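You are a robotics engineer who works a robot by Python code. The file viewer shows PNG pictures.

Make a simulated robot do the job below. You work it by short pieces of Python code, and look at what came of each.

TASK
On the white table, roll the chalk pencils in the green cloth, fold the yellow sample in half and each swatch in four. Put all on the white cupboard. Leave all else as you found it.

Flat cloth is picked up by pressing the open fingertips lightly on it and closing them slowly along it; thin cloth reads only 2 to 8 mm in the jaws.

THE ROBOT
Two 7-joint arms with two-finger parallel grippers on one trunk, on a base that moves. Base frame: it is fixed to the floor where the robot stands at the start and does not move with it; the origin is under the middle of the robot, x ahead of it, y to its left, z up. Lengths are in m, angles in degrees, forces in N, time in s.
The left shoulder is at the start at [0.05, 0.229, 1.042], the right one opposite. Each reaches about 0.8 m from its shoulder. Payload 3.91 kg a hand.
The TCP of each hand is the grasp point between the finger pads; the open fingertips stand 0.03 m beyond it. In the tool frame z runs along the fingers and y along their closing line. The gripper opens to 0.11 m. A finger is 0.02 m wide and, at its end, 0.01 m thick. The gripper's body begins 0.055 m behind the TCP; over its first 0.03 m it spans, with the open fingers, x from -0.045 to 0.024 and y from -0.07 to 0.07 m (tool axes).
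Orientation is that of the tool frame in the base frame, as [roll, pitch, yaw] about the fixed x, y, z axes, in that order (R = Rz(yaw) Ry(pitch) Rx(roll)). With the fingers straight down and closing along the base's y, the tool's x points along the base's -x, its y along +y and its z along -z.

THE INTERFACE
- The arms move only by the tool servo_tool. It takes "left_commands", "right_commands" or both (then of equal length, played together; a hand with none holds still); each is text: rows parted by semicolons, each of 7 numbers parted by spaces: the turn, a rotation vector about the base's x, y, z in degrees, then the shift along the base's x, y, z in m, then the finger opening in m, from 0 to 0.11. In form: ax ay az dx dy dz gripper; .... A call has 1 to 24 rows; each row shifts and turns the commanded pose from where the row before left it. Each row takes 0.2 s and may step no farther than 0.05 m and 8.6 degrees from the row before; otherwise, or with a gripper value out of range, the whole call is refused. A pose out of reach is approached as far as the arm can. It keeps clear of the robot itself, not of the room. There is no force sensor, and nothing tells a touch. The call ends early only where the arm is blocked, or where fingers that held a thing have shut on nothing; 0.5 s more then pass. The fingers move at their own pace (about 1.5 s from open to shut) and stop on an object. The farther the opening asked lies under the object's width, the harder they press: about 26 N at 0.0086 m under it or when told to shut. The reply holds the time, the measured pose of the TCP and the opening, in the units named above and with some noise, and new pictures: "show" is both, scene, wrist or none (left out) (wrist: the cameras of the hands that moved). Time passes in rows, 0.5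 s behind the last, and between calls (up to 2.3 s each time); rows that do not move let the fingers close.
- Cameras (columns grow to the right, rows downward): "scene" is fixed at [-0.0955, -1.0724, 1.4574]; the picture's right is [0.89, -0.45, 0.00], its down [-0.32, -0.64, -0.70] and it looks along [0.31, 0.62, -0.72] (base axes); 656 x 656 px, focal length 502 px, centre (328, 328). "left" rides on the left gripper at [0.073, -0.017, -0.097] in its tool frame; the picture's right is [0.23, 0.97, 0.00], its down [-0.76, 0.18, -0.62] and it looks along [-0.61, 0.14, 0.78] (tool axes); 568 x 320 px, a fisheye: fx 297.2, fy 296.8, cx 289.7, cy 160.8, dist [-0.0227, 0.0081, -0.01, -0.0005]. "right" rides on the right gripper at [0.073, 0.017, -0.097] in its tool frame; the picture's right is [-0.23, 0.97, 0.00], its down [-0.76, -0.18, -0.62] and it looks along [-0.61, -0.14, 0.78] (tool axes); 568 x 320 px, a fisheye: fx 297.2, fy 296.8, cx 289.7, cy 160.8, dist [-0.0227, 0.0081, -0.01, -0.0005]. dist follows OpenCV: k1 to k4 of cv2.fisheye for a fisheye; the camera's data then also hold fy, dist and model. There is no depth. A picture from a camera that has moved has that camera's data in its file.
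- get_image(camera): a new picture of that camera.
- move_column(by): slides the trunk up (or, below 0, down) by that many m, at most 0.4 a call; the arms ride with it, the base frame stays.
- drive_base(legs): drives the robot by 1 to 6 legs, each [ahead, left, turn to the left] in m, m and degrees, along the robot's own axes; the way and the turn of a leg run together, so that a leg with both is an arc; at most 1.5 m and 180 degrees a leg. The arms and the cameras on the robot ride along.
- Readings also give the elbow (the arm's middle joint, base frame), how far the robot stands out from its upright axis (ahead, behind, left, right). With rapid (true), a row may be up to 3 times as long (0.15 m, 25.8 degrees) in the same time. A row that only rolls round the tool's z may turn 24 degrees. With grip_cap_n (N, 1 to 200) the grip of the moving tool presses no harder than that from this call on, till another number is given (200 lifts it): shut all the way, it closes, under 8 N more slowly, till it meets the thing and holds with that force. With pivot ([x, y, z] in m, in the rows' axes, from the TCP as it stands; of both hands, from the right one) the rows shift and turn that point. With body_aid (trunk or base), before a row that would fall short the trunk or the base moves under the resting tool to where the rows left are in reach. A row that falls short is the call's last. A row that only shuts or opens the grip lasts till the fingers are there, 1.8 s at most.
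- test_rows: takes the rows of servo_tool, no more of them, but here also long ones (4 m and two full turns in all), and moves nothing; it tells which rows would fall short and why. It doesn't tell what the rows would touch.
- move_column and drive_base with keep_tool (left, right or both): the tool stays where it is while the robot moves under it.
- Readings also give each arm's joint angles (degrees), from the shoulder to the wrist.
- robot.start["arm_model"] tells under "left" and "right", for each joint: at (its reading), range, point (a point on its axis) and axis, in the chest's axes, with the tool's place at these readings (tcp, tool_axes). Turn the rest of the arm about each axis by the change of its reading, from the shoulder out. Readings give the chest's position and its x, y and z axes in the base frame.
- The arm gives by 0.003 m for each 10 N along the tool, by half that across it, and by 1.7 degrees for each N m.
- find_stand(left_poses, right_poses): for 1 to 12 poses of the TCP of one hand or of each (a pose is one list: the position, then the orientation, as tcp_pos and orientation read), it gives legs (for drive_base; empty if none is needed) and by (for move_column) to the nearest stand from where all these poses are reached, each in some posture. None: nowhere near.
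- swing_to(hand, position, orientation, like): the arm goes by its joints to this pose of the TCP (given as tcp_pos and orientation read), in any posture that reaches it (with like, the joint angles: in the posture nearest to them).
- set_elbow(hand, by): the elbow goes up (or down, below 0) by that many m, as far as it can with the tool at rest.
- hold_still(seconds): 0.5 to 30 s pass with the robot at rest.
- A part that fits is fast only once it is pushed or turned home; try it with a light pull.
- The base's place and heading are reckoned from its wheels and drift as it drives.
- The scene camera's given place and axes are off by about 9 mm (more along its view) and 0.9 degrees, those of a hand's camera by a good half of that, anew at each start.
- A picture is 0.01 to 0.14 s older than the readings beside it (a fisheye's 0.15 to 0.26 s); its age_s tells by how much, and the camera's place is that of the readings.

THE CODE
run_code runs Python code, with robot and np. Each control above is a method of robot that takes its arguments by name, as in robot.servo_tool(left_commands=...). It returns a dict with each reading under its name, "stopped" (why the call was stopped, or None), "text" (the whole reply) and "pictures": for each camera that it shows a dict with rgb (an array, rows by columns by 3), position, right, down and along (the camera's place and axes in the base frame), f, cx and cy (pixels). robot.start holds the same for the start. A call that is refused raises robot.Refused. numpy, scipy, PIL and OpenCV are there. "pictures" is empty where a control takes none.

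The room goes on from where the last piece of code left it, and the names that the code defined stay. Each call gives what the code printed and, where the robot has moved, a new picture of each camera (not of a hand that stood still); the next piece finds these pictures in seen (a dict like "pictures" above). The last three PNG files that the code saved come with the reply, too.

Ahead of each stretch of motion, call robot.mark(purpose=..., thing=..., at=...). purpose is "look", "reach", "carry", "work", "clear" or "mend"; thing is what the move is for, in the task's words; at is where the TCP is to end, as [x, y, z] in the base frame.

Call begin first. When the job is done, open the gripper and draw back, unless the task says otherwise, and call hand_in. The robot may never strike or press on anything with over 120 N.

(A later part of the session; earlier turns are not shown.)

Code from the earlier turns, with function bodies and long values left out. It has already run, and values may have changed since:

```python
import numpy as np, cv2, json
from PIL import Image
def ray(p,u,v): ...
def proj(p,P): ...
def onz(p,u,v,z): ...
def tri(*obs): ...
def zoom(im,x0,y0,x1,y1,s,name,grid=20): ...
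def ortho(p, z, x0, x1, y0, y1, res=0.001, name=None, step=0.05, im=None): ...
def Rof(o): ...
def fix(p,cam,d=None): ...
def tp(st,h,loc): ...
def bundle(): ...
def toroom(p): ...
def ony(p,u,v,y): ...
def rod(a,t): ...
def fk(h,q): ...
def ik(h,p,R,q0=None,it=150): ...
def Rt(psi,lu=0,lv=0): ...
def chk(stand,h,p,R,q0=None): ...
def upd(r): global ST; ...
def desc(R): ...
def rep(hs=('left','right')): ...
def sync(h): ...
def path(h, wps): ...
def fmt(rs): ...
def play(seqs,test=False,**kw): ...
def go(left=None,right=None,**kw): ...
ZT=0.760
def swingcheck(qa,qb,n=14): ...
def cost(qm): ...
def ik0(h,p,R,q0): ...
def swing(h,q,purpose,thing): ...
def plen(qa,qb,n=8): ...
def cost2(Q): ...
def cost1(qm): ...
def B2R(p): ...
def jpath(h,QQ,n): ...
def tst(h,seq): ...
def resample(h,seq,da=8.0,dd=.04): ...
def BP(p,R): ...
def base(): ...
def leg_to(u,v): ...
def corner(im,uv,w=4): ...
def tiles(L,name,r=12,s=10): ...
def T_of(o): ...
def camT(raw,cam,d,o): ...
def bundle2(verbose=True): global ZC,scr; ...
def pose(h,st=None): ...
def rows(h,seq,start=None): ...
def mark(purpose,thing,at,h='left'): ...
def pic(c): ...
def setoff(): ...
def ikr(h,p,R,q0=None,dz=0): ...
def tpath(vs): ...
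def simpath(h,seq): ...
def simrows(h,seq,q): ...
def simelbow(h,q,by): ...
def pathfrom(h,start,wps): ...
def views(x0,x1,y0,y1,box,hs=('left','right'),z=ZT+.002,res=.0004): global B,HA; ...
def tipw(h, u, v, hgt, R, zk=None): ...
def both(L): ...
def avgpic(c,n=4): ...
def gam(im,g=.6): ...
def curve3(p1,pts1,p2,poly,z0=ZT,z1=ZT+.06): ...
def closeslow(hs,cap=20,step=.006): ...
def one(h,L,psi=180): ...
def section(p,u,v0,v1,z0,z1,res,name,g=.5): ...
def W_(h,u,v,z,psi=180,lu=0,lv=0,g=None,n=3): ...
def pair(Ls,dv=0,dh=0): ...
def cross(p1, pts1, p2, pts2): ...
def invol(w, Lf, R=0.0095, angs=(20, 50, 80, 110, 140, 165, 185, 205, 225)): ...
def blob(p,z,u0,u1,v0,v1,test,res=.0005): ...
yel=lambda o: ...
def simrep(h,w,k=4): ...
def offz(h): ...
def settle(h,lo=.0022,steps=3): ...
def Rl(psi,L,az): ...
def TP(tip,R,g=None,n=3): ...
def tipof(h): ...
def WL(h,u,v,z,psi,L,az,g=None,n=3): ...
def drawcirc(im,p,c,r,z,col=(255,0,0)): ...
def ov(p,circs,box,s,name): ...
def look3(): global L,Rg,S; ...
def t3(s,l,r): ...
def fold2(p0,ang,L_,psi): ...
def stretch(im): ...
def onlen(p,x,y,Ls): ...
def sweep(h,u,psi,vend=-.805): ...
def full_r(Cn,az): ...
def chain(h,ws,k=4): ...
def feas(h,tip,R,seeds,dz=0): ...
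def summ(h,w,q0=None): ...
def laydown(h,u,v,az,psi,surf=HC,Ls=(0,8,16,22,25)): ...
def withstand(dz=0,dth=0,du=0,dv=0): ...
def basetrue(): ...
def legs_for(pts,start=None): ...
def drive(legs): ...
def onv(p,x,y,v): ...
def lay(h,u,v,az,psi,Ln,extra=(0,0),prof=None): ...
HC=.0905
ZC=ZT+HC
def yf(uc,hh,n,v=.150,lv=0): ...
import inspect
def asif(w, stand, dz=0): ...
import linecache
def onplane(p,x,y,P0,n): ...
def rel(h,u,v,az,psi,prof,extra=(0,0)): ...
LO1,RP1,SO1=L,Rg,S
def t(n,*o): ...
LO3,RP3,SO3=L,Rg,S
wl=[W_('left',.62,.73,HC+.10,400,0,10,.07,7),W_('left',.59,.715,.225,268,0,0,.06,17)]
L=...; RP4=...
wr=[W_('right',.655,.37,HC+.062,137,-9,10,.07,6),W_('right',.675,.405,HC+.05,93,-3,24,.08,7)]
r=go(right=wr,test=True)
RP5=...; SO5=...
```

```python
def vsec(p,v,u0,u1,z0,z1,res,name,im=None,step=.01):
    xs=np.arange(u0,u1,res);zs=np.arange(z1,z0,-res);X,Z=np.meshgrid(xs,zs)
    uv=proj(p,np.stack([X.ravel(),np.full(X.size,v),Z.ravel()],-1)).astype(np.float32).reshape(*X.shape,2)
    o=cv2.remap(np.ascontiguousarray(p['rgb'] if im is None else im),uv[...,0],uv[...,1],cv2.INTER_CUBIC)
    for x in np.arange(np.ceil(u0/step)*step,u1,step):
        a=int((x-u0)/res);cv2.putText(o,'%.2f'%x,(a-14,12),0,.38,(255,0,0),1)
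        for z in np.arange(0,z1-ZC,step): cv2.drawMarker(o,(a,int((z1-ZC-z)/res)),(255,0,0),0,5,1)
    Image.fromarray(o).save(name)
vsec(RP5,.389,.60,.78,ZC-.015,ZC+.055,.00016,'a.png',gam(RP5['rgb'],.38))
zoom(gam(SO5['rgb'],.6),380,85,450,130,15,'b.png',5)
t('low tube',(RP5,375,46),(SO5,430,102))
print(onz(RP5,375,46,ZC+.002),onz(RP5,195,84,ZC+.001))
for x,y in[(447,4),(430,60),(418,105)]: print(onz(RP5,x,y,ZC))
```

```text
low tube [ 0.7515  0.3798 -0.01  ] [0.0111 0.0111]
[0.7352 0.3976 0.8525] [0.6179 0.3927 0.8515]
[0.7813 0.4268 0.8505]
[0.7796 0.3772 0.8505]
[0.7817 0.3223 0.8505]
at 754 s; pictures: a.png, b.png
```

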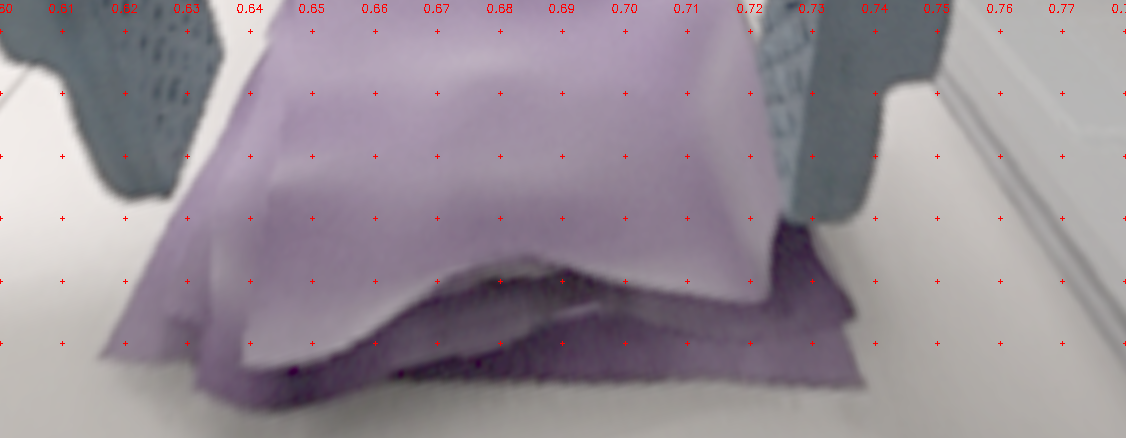

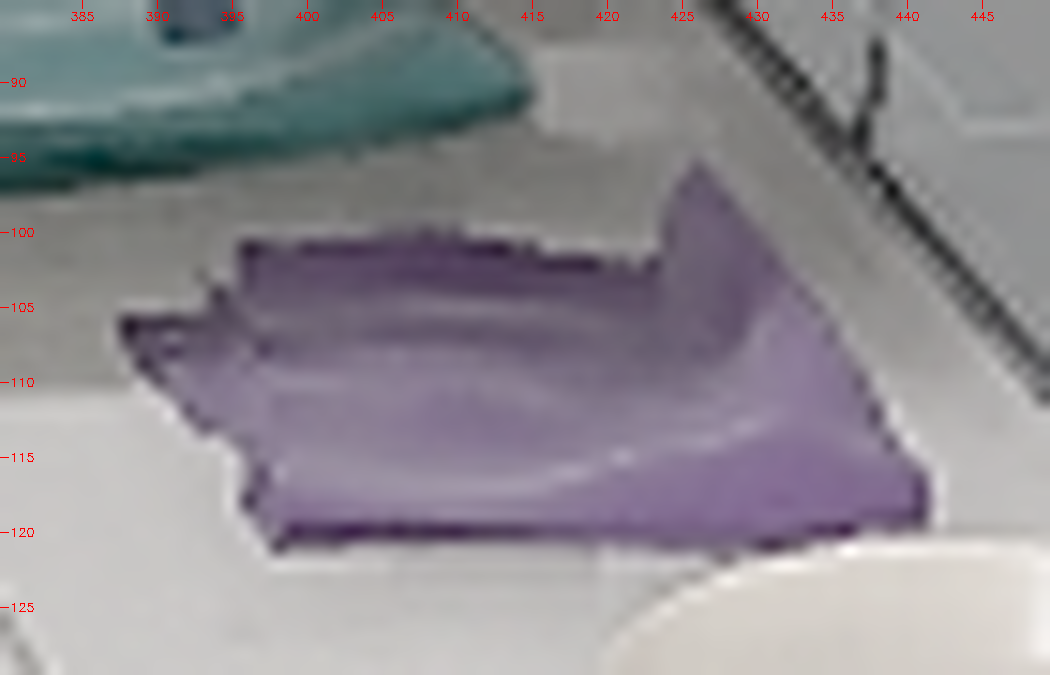

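```python
wr=[W_('right',.694,.375,HC+.046,91,0,5,.069,4),W_('right',.695,.372,HC+.014,91,0,0,.069,3),W_('right',.695,.372,HC+.0025,91,.3,0,.069,2)]
go(right=wr);rep(('right',))
Rg=avgpic('right',4);S=avgpic('scene',4)
zoom(gam(Rg['rgb'],.45),130,0,450,220,3,'a.png',20)
zoom(gam(S['rgb'],.6),380,70,460,130,12,'b.png',5)
```

```text
right [0.6984 0.3725 0.8818] [91.4  0.3  0.1] w 0.0684 q [82.5, 28.3, -89.1, 82.2, 84.0, -86.6, 143.4] elbow [0.52 0.13 1.09] off cmd [3.3 0.5 0.3]
at 756 s; pictures: scene, right, a.png, b.png
```

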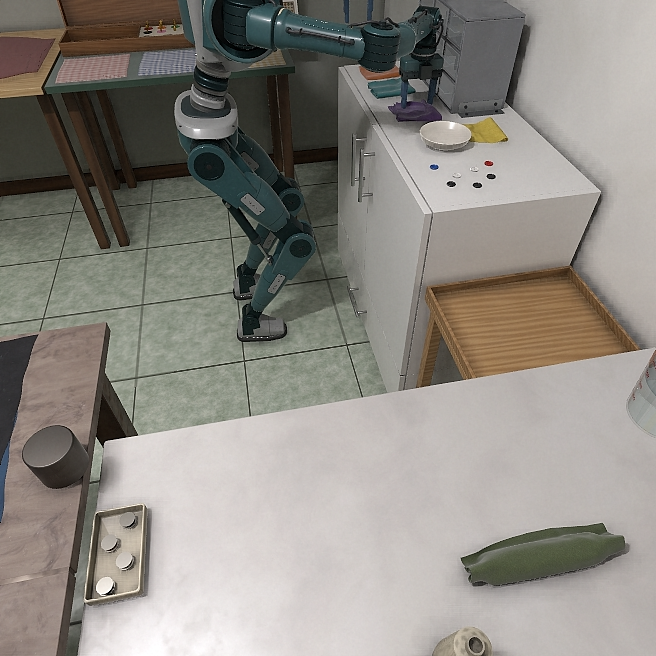

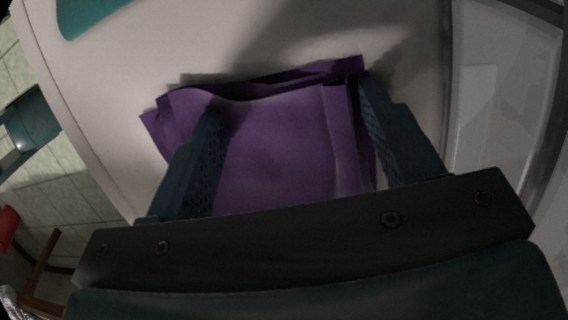

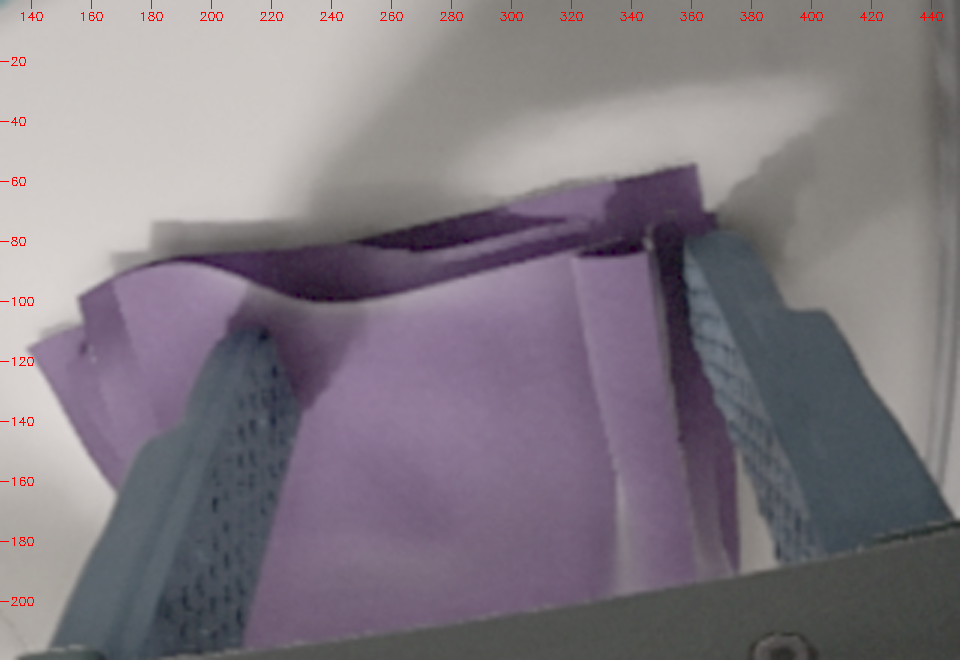

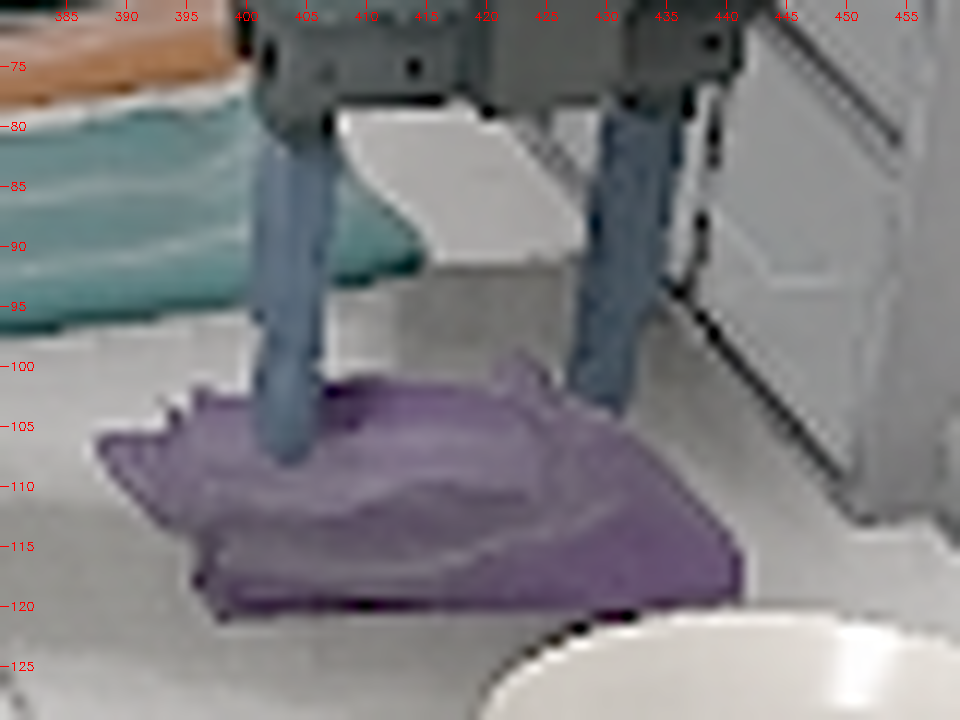

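```python
wr=[W_('right',.695,.372,HC+.0008,91,.6,0,.069,1),W_('right',.6815,.372,HC+.0008,91,.6,0,.096,7)]
# linear, so that the pinning finger stays put
p0=wr[0][0];p1=wr[1][0];R=wr[0][1]
seq=[(p0,R,.069)]+[(p0+(p1-p0)*k/7,R,.069+.027*k/7) for k in range(1,8)]
play({'right':seq});rep(('right',))
Rg=avgpic('right',4);S=avgpic('scene',4)
zoom(gam(Rg['rgb'],.45),130,0,450,220,3,'a.png',20)
zoom(gam(S['rgb'],.6),380,70,460,130,12,'b.png',5)
```

```text
right [0.6851 0.3725 0.8813] [91.4  0.6  0. ] w 0.0958 q [82.1, 29.7, -88.9, 85.7, 83.9, -87.0, 145.5] elbow [0.51 0.12 1.09] off cmd [3.3 0.5 1.5]
at 758 s; pictures: scene, right, a.png, b.png
```

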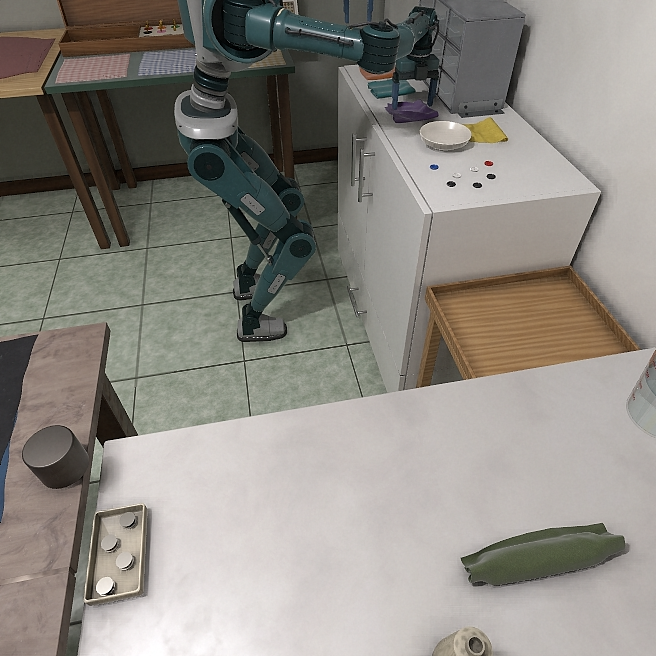

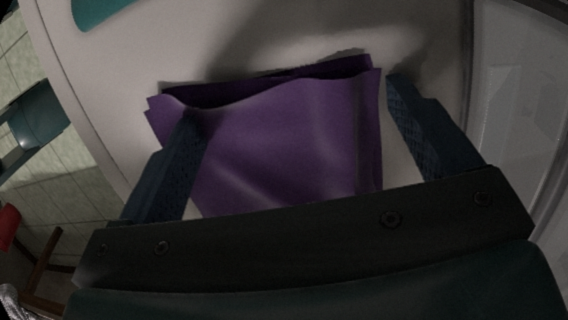

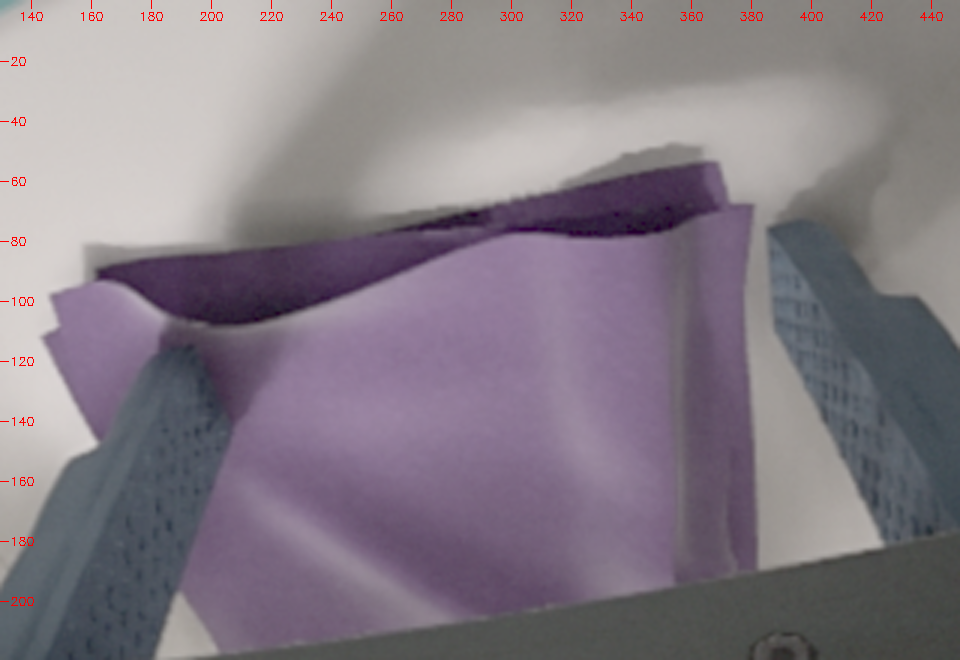

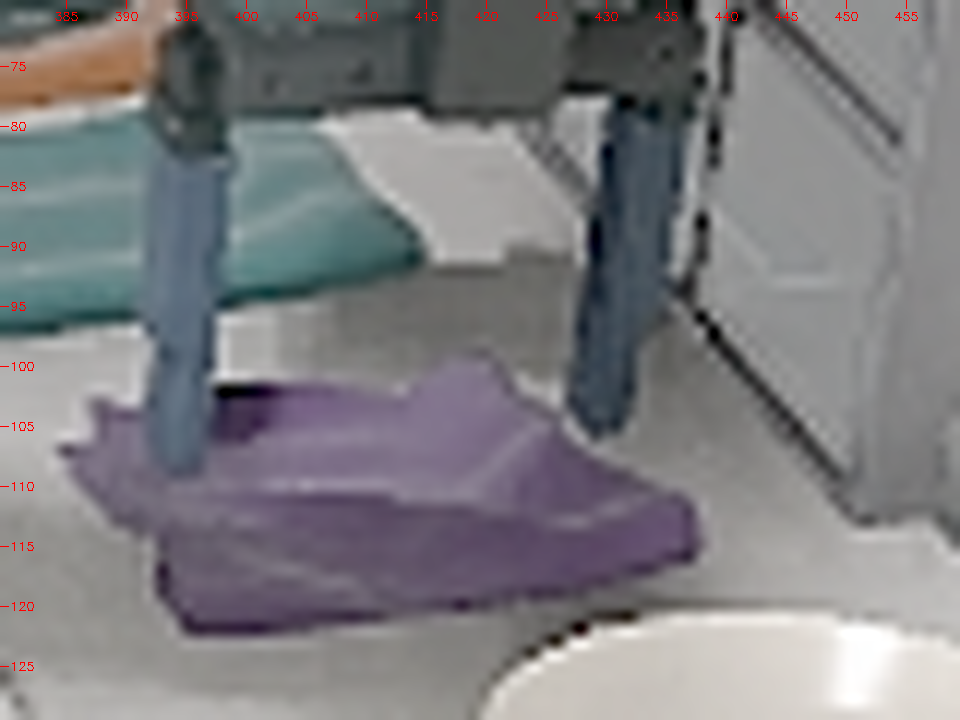

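```python
wr=[W_('right',.681,.372,HC+.018,91,0,1,.096,2),W_('right',.665,.40,HC+.055,95,-3,18,.09,4)]
mark('clear','purple swatch',[.665,.41,.93],'right')
go(right=wr);rep(('right',))
Rg=avgpic('right',8);S=avgpic('scene',6)
RP6,SO6=Rg,S
zoom(gam(Rg['rgb'],.45),150,20,410,220,4,'a.png',20)
zoom(gam(S['rgb'],.6),350,50,460,135,10,'b.png',10)
vsec(RP6,.389,.59,.77,ZC-.015,ZC+.055,.00016,'c.png',gam(RP6['rgb'],.38))
```

```text
right [0.6662 0.4093 0.9331] [95.6 -3.1 18.1] w 0.0901 q [90.1, 17.5, -93.1, 86.0, 81.0, -102.8, 152.9] elbow [0.54 0.18 1.13] off cmd [2.7 0.1 0.6]
at 760 s; pictures: scene, right, a.png, b.png, c.png
```

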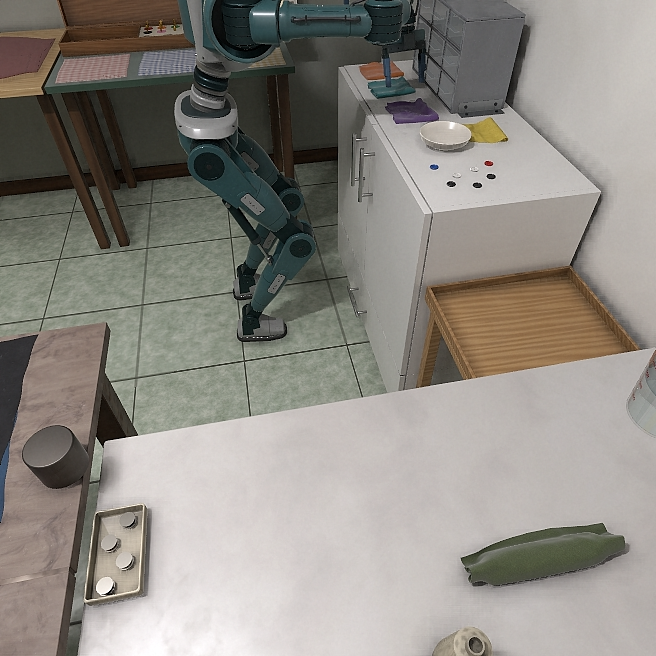

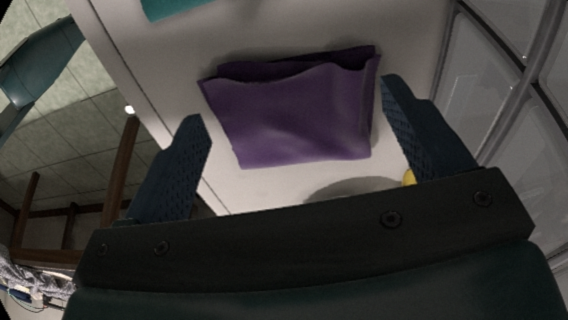

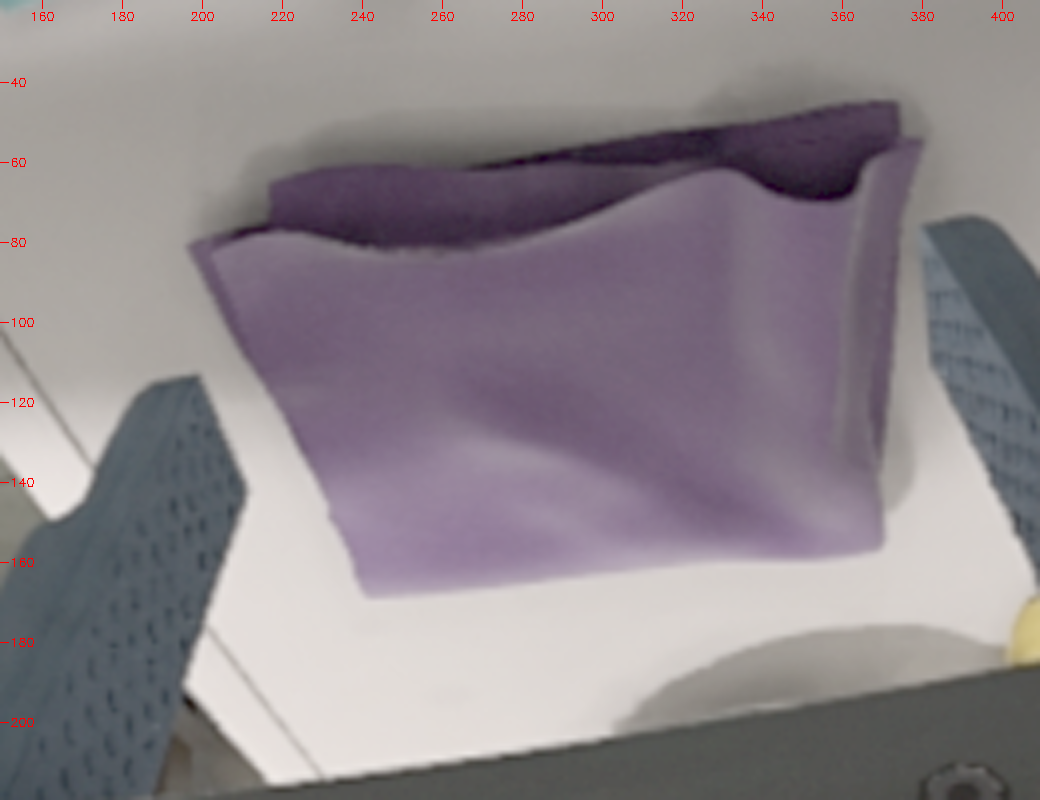

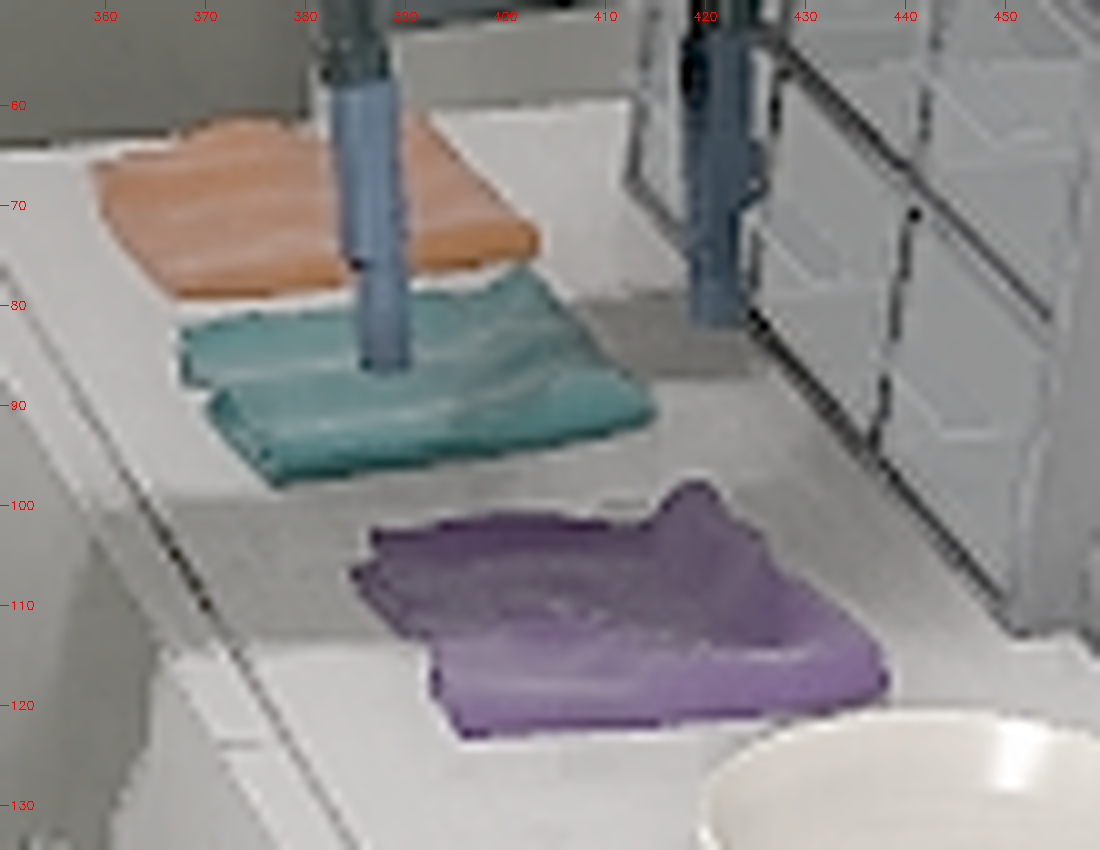

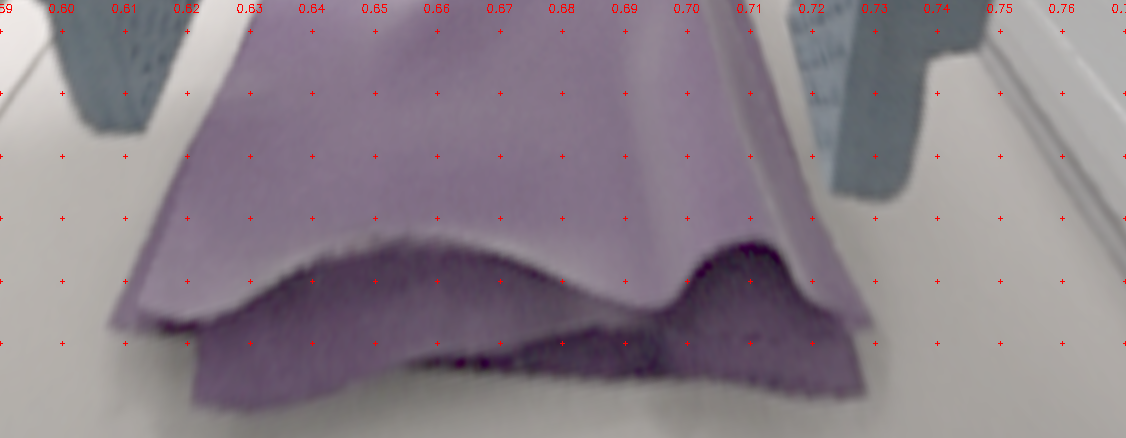

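```python
ks=[k for k in linecache.cache if k.startswith('code')]
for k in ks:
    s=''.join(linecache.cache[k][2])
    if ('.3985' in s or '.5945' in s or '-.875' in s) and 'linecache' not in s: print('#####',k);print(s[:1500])
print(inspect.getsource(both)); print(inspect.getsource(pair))
for x,y in[(388.3,86.5),(421,82)]:
    print(onz(SO6,x,y,tipof('right')[2]))
p,R=pose('right');print(tipof('right')+R[:,1]*.05,tipof('right')-R[:,1]*.05)
```

```text
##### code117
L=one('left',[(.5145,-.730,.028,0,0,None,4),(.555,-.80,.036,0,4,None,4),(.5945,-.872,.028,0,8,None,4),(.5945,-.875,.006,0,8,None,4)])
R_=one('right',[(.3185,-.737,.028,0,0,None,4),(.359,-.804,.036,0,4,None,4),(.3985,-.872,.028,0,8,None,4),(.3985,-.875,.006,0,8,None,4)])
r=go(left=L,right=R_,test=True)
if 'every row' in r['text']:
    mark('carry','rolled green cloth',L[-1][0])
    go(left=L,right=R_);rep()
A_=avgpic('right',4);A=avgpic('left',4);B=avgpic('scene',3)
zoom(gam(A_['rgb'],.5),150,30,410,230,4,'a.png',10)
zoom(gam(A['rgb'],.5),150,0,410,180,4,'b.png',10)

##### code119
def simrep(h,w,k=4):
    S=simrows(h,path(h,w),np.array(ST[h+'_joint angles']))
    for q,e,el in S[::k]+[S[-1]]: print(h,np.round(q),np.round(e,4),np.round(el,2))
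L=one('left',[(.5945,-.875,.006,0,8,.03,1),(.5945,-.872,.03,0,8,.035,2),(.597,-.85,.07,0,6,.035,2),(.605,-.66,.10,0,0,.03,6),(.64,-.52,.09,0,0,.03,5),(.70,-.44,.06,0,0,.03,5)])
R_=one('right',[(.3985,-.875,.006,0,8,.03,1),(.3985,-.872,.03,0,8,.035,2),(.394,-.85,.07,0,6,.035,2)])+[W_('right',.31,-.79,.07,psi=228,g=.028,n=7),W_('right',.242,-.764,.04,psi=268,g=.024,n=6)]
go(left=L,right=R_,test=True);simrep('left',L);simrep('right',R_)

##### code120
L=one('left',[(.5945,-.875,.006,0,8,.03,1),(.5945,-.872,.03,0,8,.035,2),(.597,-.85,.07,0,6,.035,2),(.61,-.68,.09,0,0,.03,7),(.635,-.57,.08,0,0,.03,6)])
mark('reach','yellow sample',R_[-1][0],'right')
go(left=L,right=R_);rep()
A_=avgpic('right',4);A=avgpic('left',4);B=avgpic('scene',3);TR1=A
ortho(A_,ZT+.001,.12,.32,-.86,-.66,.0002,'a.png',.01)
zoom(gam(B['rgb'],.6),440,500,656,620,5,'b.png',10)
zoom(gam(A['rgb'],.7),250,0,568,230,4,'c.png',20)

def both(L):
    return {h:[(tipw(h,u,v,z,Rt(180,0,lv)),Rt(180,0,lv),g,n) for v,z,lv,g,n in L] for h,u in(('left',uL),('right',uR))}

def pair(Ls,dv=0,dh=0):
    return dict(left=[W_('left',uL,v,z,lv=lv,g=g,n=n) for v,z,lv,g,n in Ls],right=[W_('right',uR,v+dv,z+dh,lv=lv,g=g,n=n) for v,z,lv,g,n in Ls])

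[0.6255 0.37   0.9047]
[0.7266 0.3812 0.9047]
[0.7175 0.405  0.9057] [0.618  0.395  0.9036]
at 760 s; pictures: none, as the robot has not moved
```

```python
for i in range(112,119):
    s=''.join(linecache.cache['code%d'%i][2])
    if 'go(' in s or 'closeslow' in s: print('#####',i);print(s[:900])
T3=(.275,-.318,-70)
C3=(.222,-.01,0)
du,dv=.011,.028
def rp(u,v,z,lv,g,n): return W_('left',u+.098,v,z,180,0,lv,g,n),W_('right',u-.098,v,z,180,0,lv,g,n)
def rc(u,v,z,lu,g,n,a=0):
    c,s=np.cos(np.radians(a)),np.sin(np.radians(a))
    return W_('left',u-.098*s,v+.098*c,z,270+a,lu*c,lu*s,g,n),W_('right',u+.098*s,v-.098*c,z,270+a,lu*c,lu*s,g,n)
g1=[rp(.4965+du-.02,-.74+dv,.20,0,.06,22),rp(.4965+du,-.86+dv,.08,6,.06,6),rp(.4965+du,-.875+dv,.005,8,.06,4),rp(.4965+du,-.865+dv,.06,8,0,4)]
g2=[rc(.67,-.01,.19,-8,0,10),rc(.87,-.01,.17,-14,0,8),rc(.87,-.01,HC+.006,-16,0,5)]
for i,h in enumerate(('left','right')):
    w=asif([x[i] for x in g1],T3)+asif([x[i] for x in g2],C3)
    summ(h,w);simrep(h,w,6)
```

```text
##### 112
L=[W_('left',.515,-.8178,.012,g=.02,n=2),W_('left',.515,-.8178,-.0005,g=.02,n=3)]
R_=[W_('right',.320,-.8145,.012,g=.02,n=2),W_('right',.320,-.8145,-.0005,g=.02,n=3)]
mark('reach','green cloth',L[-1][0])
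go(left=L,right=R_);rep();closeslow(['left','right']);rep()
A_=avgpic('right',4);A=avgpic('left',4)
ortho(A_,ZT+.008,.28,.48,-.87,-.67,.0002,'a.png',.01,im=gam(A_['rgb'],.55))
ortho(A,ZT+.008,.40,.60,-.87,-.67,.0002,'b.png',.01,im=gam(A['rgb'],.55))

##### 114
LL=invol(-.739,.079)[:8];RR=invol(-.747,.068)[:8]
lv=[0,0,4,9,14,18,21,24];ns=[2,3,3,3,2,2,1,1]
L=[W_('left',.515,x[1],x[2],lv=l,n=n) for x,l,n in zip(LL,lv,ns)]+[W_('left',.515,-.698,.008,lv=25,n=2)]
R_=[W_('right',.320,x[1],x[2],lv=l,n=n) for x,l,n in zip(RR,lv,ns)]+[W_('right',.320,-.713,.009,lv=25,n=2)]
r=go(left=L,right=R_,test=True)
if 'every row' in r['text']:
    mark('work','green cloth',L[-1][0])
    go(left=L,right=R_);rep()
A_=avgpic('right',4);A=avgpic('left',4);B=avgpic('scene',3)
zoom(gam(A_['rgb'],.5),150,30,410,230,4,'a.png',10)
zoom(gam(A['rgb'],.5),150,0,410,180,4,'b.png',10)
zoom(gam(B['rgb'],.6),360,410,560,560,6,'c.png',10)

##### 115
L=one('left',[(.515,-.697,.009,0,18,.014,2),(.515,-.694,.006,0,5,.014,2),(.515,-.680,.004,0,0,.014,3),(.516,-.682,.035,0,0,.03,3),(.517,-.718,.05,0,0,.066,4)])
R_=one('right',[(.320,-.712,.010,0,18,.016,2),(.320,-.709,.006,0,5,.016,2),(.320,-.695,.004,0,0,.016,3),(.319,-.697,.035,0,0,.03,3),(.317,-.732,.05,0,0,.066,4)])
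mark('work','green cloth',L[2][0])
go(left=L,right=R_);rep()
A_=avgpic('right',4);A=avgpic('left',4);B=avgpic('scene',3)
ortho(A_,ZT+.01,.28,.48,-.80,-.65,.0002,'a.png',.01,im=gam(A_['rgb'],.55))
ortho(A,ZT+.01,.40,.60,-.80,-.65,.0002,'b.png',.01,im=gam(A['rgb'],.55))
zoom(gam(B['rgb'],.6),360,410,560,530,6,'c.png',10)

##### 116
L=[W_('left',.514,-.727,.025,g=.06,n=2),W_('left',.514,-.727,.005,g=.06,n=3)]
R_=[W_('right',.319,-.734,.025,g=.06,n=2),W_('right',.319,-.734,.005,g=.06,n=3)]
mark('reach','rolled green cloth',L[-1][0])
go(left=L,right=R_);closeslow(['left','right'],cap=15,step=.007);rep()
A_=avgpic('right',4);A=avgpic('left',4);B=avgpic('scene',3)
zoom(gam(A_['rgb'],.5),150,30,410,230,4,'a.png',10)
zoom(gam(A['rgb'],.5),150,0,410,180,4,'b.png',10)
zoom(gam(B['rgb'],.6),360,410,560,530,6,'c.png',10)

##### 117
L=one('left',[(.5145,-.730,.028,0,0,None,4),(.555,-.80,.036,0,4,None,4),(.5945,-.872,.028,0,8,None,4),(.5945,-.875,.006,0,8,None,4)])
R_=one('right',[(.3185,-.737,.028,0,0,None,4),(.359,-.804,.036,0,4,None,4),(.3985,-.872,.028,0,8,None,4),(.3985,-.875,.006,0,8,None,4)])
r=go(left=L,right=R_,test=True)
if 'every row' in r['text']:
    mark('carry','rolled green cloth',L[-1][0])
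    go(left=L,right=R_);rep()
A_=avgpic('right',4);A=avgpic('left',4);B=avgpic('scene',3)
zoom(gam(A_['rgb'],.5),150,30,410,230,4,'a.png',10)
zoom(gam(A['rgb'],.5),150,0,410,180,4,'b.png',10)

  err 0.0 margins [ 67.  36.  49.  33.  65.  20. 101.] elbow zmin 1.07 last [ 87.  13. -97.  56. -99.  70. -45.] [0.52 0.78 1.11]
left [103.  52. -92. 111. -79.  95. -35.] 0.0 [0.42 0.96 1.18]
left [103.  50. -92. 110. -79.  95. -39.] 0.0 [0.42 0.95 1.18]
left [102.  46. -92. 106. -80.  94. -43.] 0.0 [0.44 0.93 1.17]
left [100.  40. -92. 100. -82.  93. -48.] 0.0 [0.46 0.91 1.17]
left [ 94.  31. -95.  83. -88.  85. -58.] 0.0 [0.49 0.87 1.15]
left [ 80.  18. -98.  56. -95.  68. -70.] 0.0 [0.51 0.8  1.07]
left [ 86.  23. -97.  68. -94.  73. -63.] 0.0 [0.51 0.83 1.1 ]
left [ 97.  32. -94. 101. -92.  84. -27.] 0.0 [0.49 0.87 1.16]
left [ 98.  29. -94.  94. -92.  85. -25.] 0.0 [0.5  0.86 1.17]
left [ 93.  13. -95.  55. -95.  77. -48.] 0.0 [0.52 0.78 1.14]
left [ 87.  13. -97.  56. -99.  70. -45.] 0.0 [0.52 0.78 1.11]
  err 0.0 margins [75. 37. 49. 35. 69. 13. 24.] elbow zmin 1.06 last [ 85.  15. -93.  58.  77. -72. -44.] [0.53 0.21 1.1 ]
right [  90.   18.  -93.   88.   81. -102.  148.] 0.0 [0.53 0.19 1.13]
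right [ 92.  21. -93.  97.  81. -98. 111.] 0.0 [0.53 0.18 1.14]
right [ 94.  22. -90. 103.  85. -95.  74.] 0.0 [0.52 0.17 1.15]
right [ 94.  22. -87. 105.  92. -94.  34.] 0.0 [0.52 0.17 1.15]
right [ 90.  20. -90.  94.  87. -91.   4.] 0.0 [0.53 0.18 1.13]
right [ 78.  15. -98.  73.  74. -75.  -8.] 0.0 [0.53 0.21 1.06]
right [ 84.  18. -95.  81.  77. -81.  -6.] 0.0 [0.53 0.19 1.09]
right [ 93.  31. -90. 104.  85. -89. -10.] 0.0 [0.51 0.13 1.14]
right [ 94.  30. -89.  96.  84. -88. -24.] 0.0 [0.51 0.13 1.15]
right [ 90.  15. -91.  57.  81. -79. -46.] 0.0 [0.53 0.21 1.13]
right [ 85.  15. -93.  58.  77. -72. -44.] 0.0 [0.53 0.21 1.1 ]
at 760 s; pictures: none, as the robot has not moved
```

```python
wr=[W_('right',.635,.41,HC+.09,140,-2,8,.08,6),W_('right',.58,.44,.21,252,0,0,.06,14)]
summ('right',wr)
r=go(right=wr,test=True)
if 'every row' in r['text']:
    mark('reach','rolled green cloth',[.41,-.847,.795],'right')
    go(right=wr)
    r=drive(legs_for([(.12,0.0,-45),T3]))
    rep()
    look3()
    Image.fromarray(np.vstack([cv2.resize(x['rgb'],None,fx=2,fy=2,interpolation=cv2.INTER_CUBIC) for x in (L,Rg)])).save('c.png')
    b=ortho(Rg,ZT+.01,.30,.76,-1.0,-.50,.0006,'b.png',.02)
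```

```text
err 0.0 margins [77. 42. 54. 37. 69. 13. 25.] elbow zmin 1.13 last [ 92.  26. -82. 107.  95. -98.  10.] [0.52 0.15 1.14]
every row is in reach
None (np.float64(0.2769551089844612), np.float64(-0.3324418503771668), np.float64(-69.9390496746756)) [0.48, 0.3, 0.52, 0.4]
left [ 0.6305 -0.6528  1.0201] [-162.5   -0.3    0.4] w 0.0604 q [103.7, 52.7, -91.7, 111.0, -79.5, 95.5, -33.9] elbow [ 0.81 -0.42  1.18] off cmd [ 2.3 -0.4  2.9]
right [ 0.3676 -0.7327  0.999 ] [-178.3    0.1    0.1] w 0.0616 q [91.6, 25.9, -81.1, 105.9, 94.0, -98.9, 8.7] elbow [ 0.08 -0.78  1.14] off cmd [ 1.3 -3.   0.4]
at 771 s; pictures: scene, right, left, c.png, b.png
```

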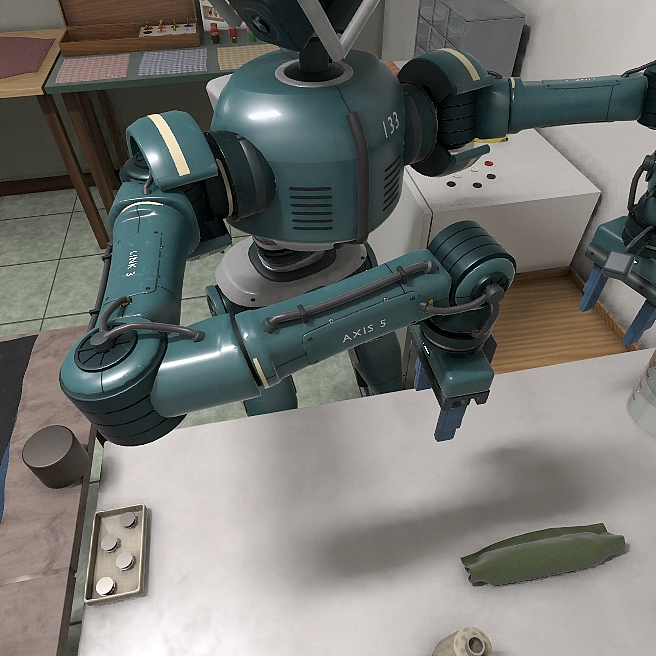

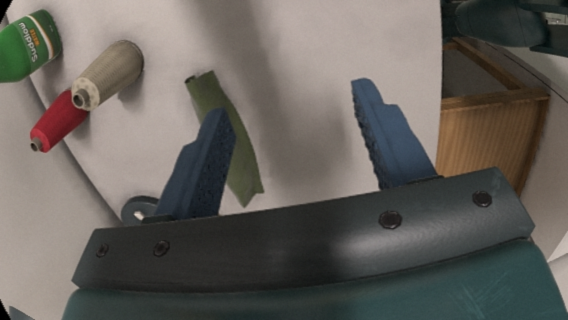

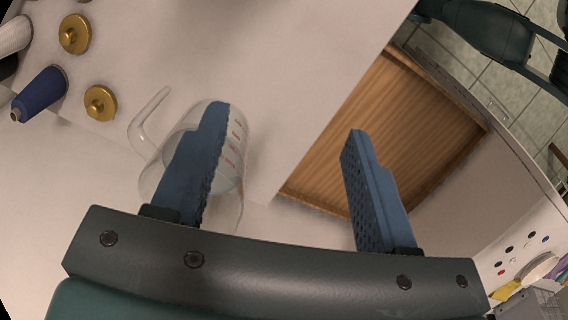

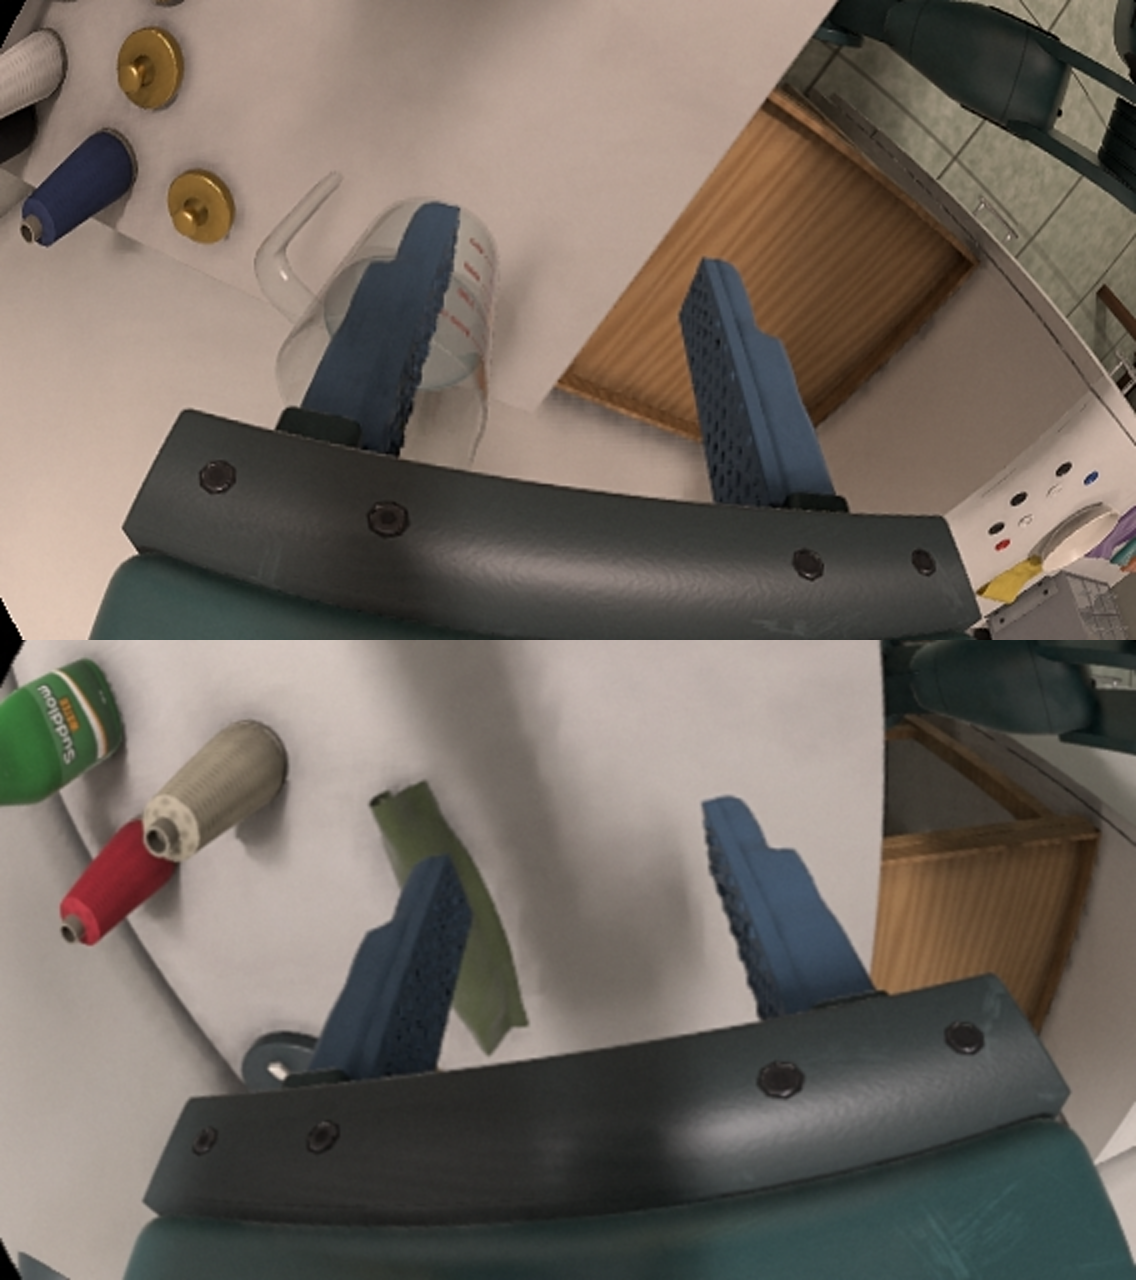

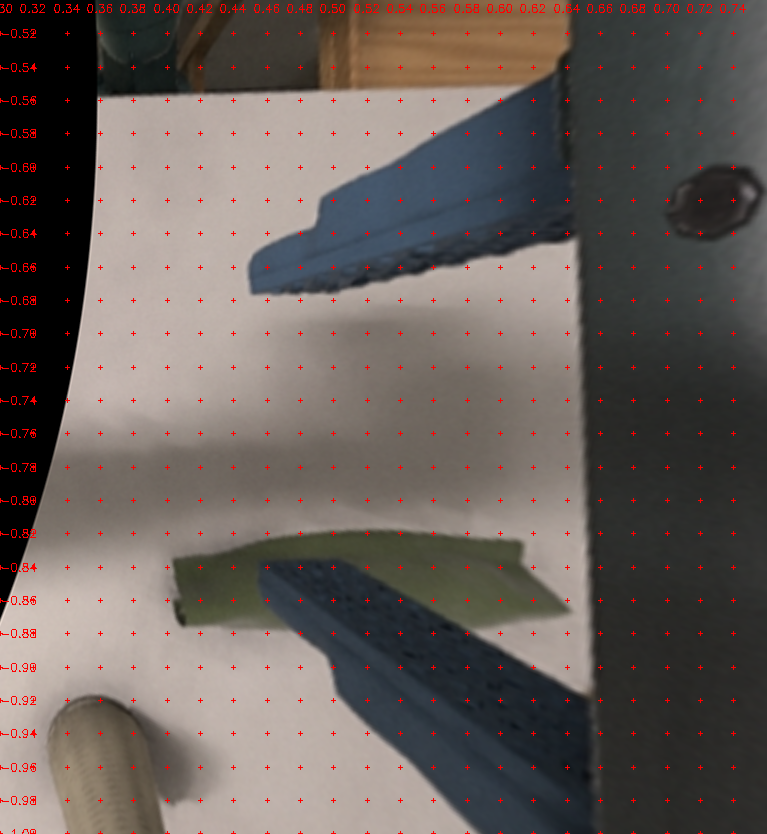

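```python
wl=[W_('left',.614,-.775,.115,184,0,5,.06,7),W_('left',.606,-.842,.052,181,0,8,.06,4)]
wr=[W_('right',.402,-.785,.11,181,0,5,.06,7),W_('right',.410,-.842,.052,181,0,8,.06,4)]
summ('left',wl);summ('right',wr)
r=go(left=wl,right=wr,test=True)
if 'every row' in r['text']:
    mark('reach','rolled green cloth',[.41,-.85,.795],'right')
    go(left=wl,right=wr)
    rep()
    L=avgpic('left',6);Rg=avgpic('right',6);S=avgpic('scene',4)
    LR1,RR1,SR1=L,Rg,S
    Image.fromarray(np.vstack([cv2.resize(gam(x['rgb'],.6),None,fx=2,fy=2,interpolation=cv2.INTER_CUBIC) for x in (L,Rg)])).save('c.png')
    ortho(Rg,ZT+.012,.37,.60,-.92,-.78,.0002,'a.png',.01,im=gam(Rg['rgb'],.55))
    ortho(L,ZT+.012,.50,.70,-.92,-.78,.0002,'b.png',.01,im=gam(L['rgb'],.55))
```

```text
err 0.0 margins [ 67.  47.  49.  33.  69.  21. 109.] elbow zmin 1.09 last [ 84.  24. -98.  68. -95.  71. -63.] [ 0.71 -0.54  1.09]
  err 0.0 margins [ 79.  40.  54.  38.  71.  17. 162.] elbow zmin 1.07 last [ 79.  17. -93.  80.  73. -81.  -6.] [ 0.12 -0.76  1.07]
every row is in reach
left [ 0.6087 -0.8388  0.8463] [-178.5   -0.4    8.5] w 0.0604 q [83.2, 24.2, -96.6, 68.5, -96.6, 71.5, -62.4] elbow [ 0.72 -0.55  1.09] off cmd [ 2.7 -1.   2.4]
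right [ 0.4109 -0.841   0.8404] [-178.2    0.     8.1] w 0.0616 q [79.3, 17.2, -93.1, 79.6, 72.9, -81.2, -7.2] elbow [ 0.13 -0.77  1.07] off cmd [ 0.9 -3.2  0.2]
at 774 s; pictures: scene, right, left, c.png, a.png, b.png
```

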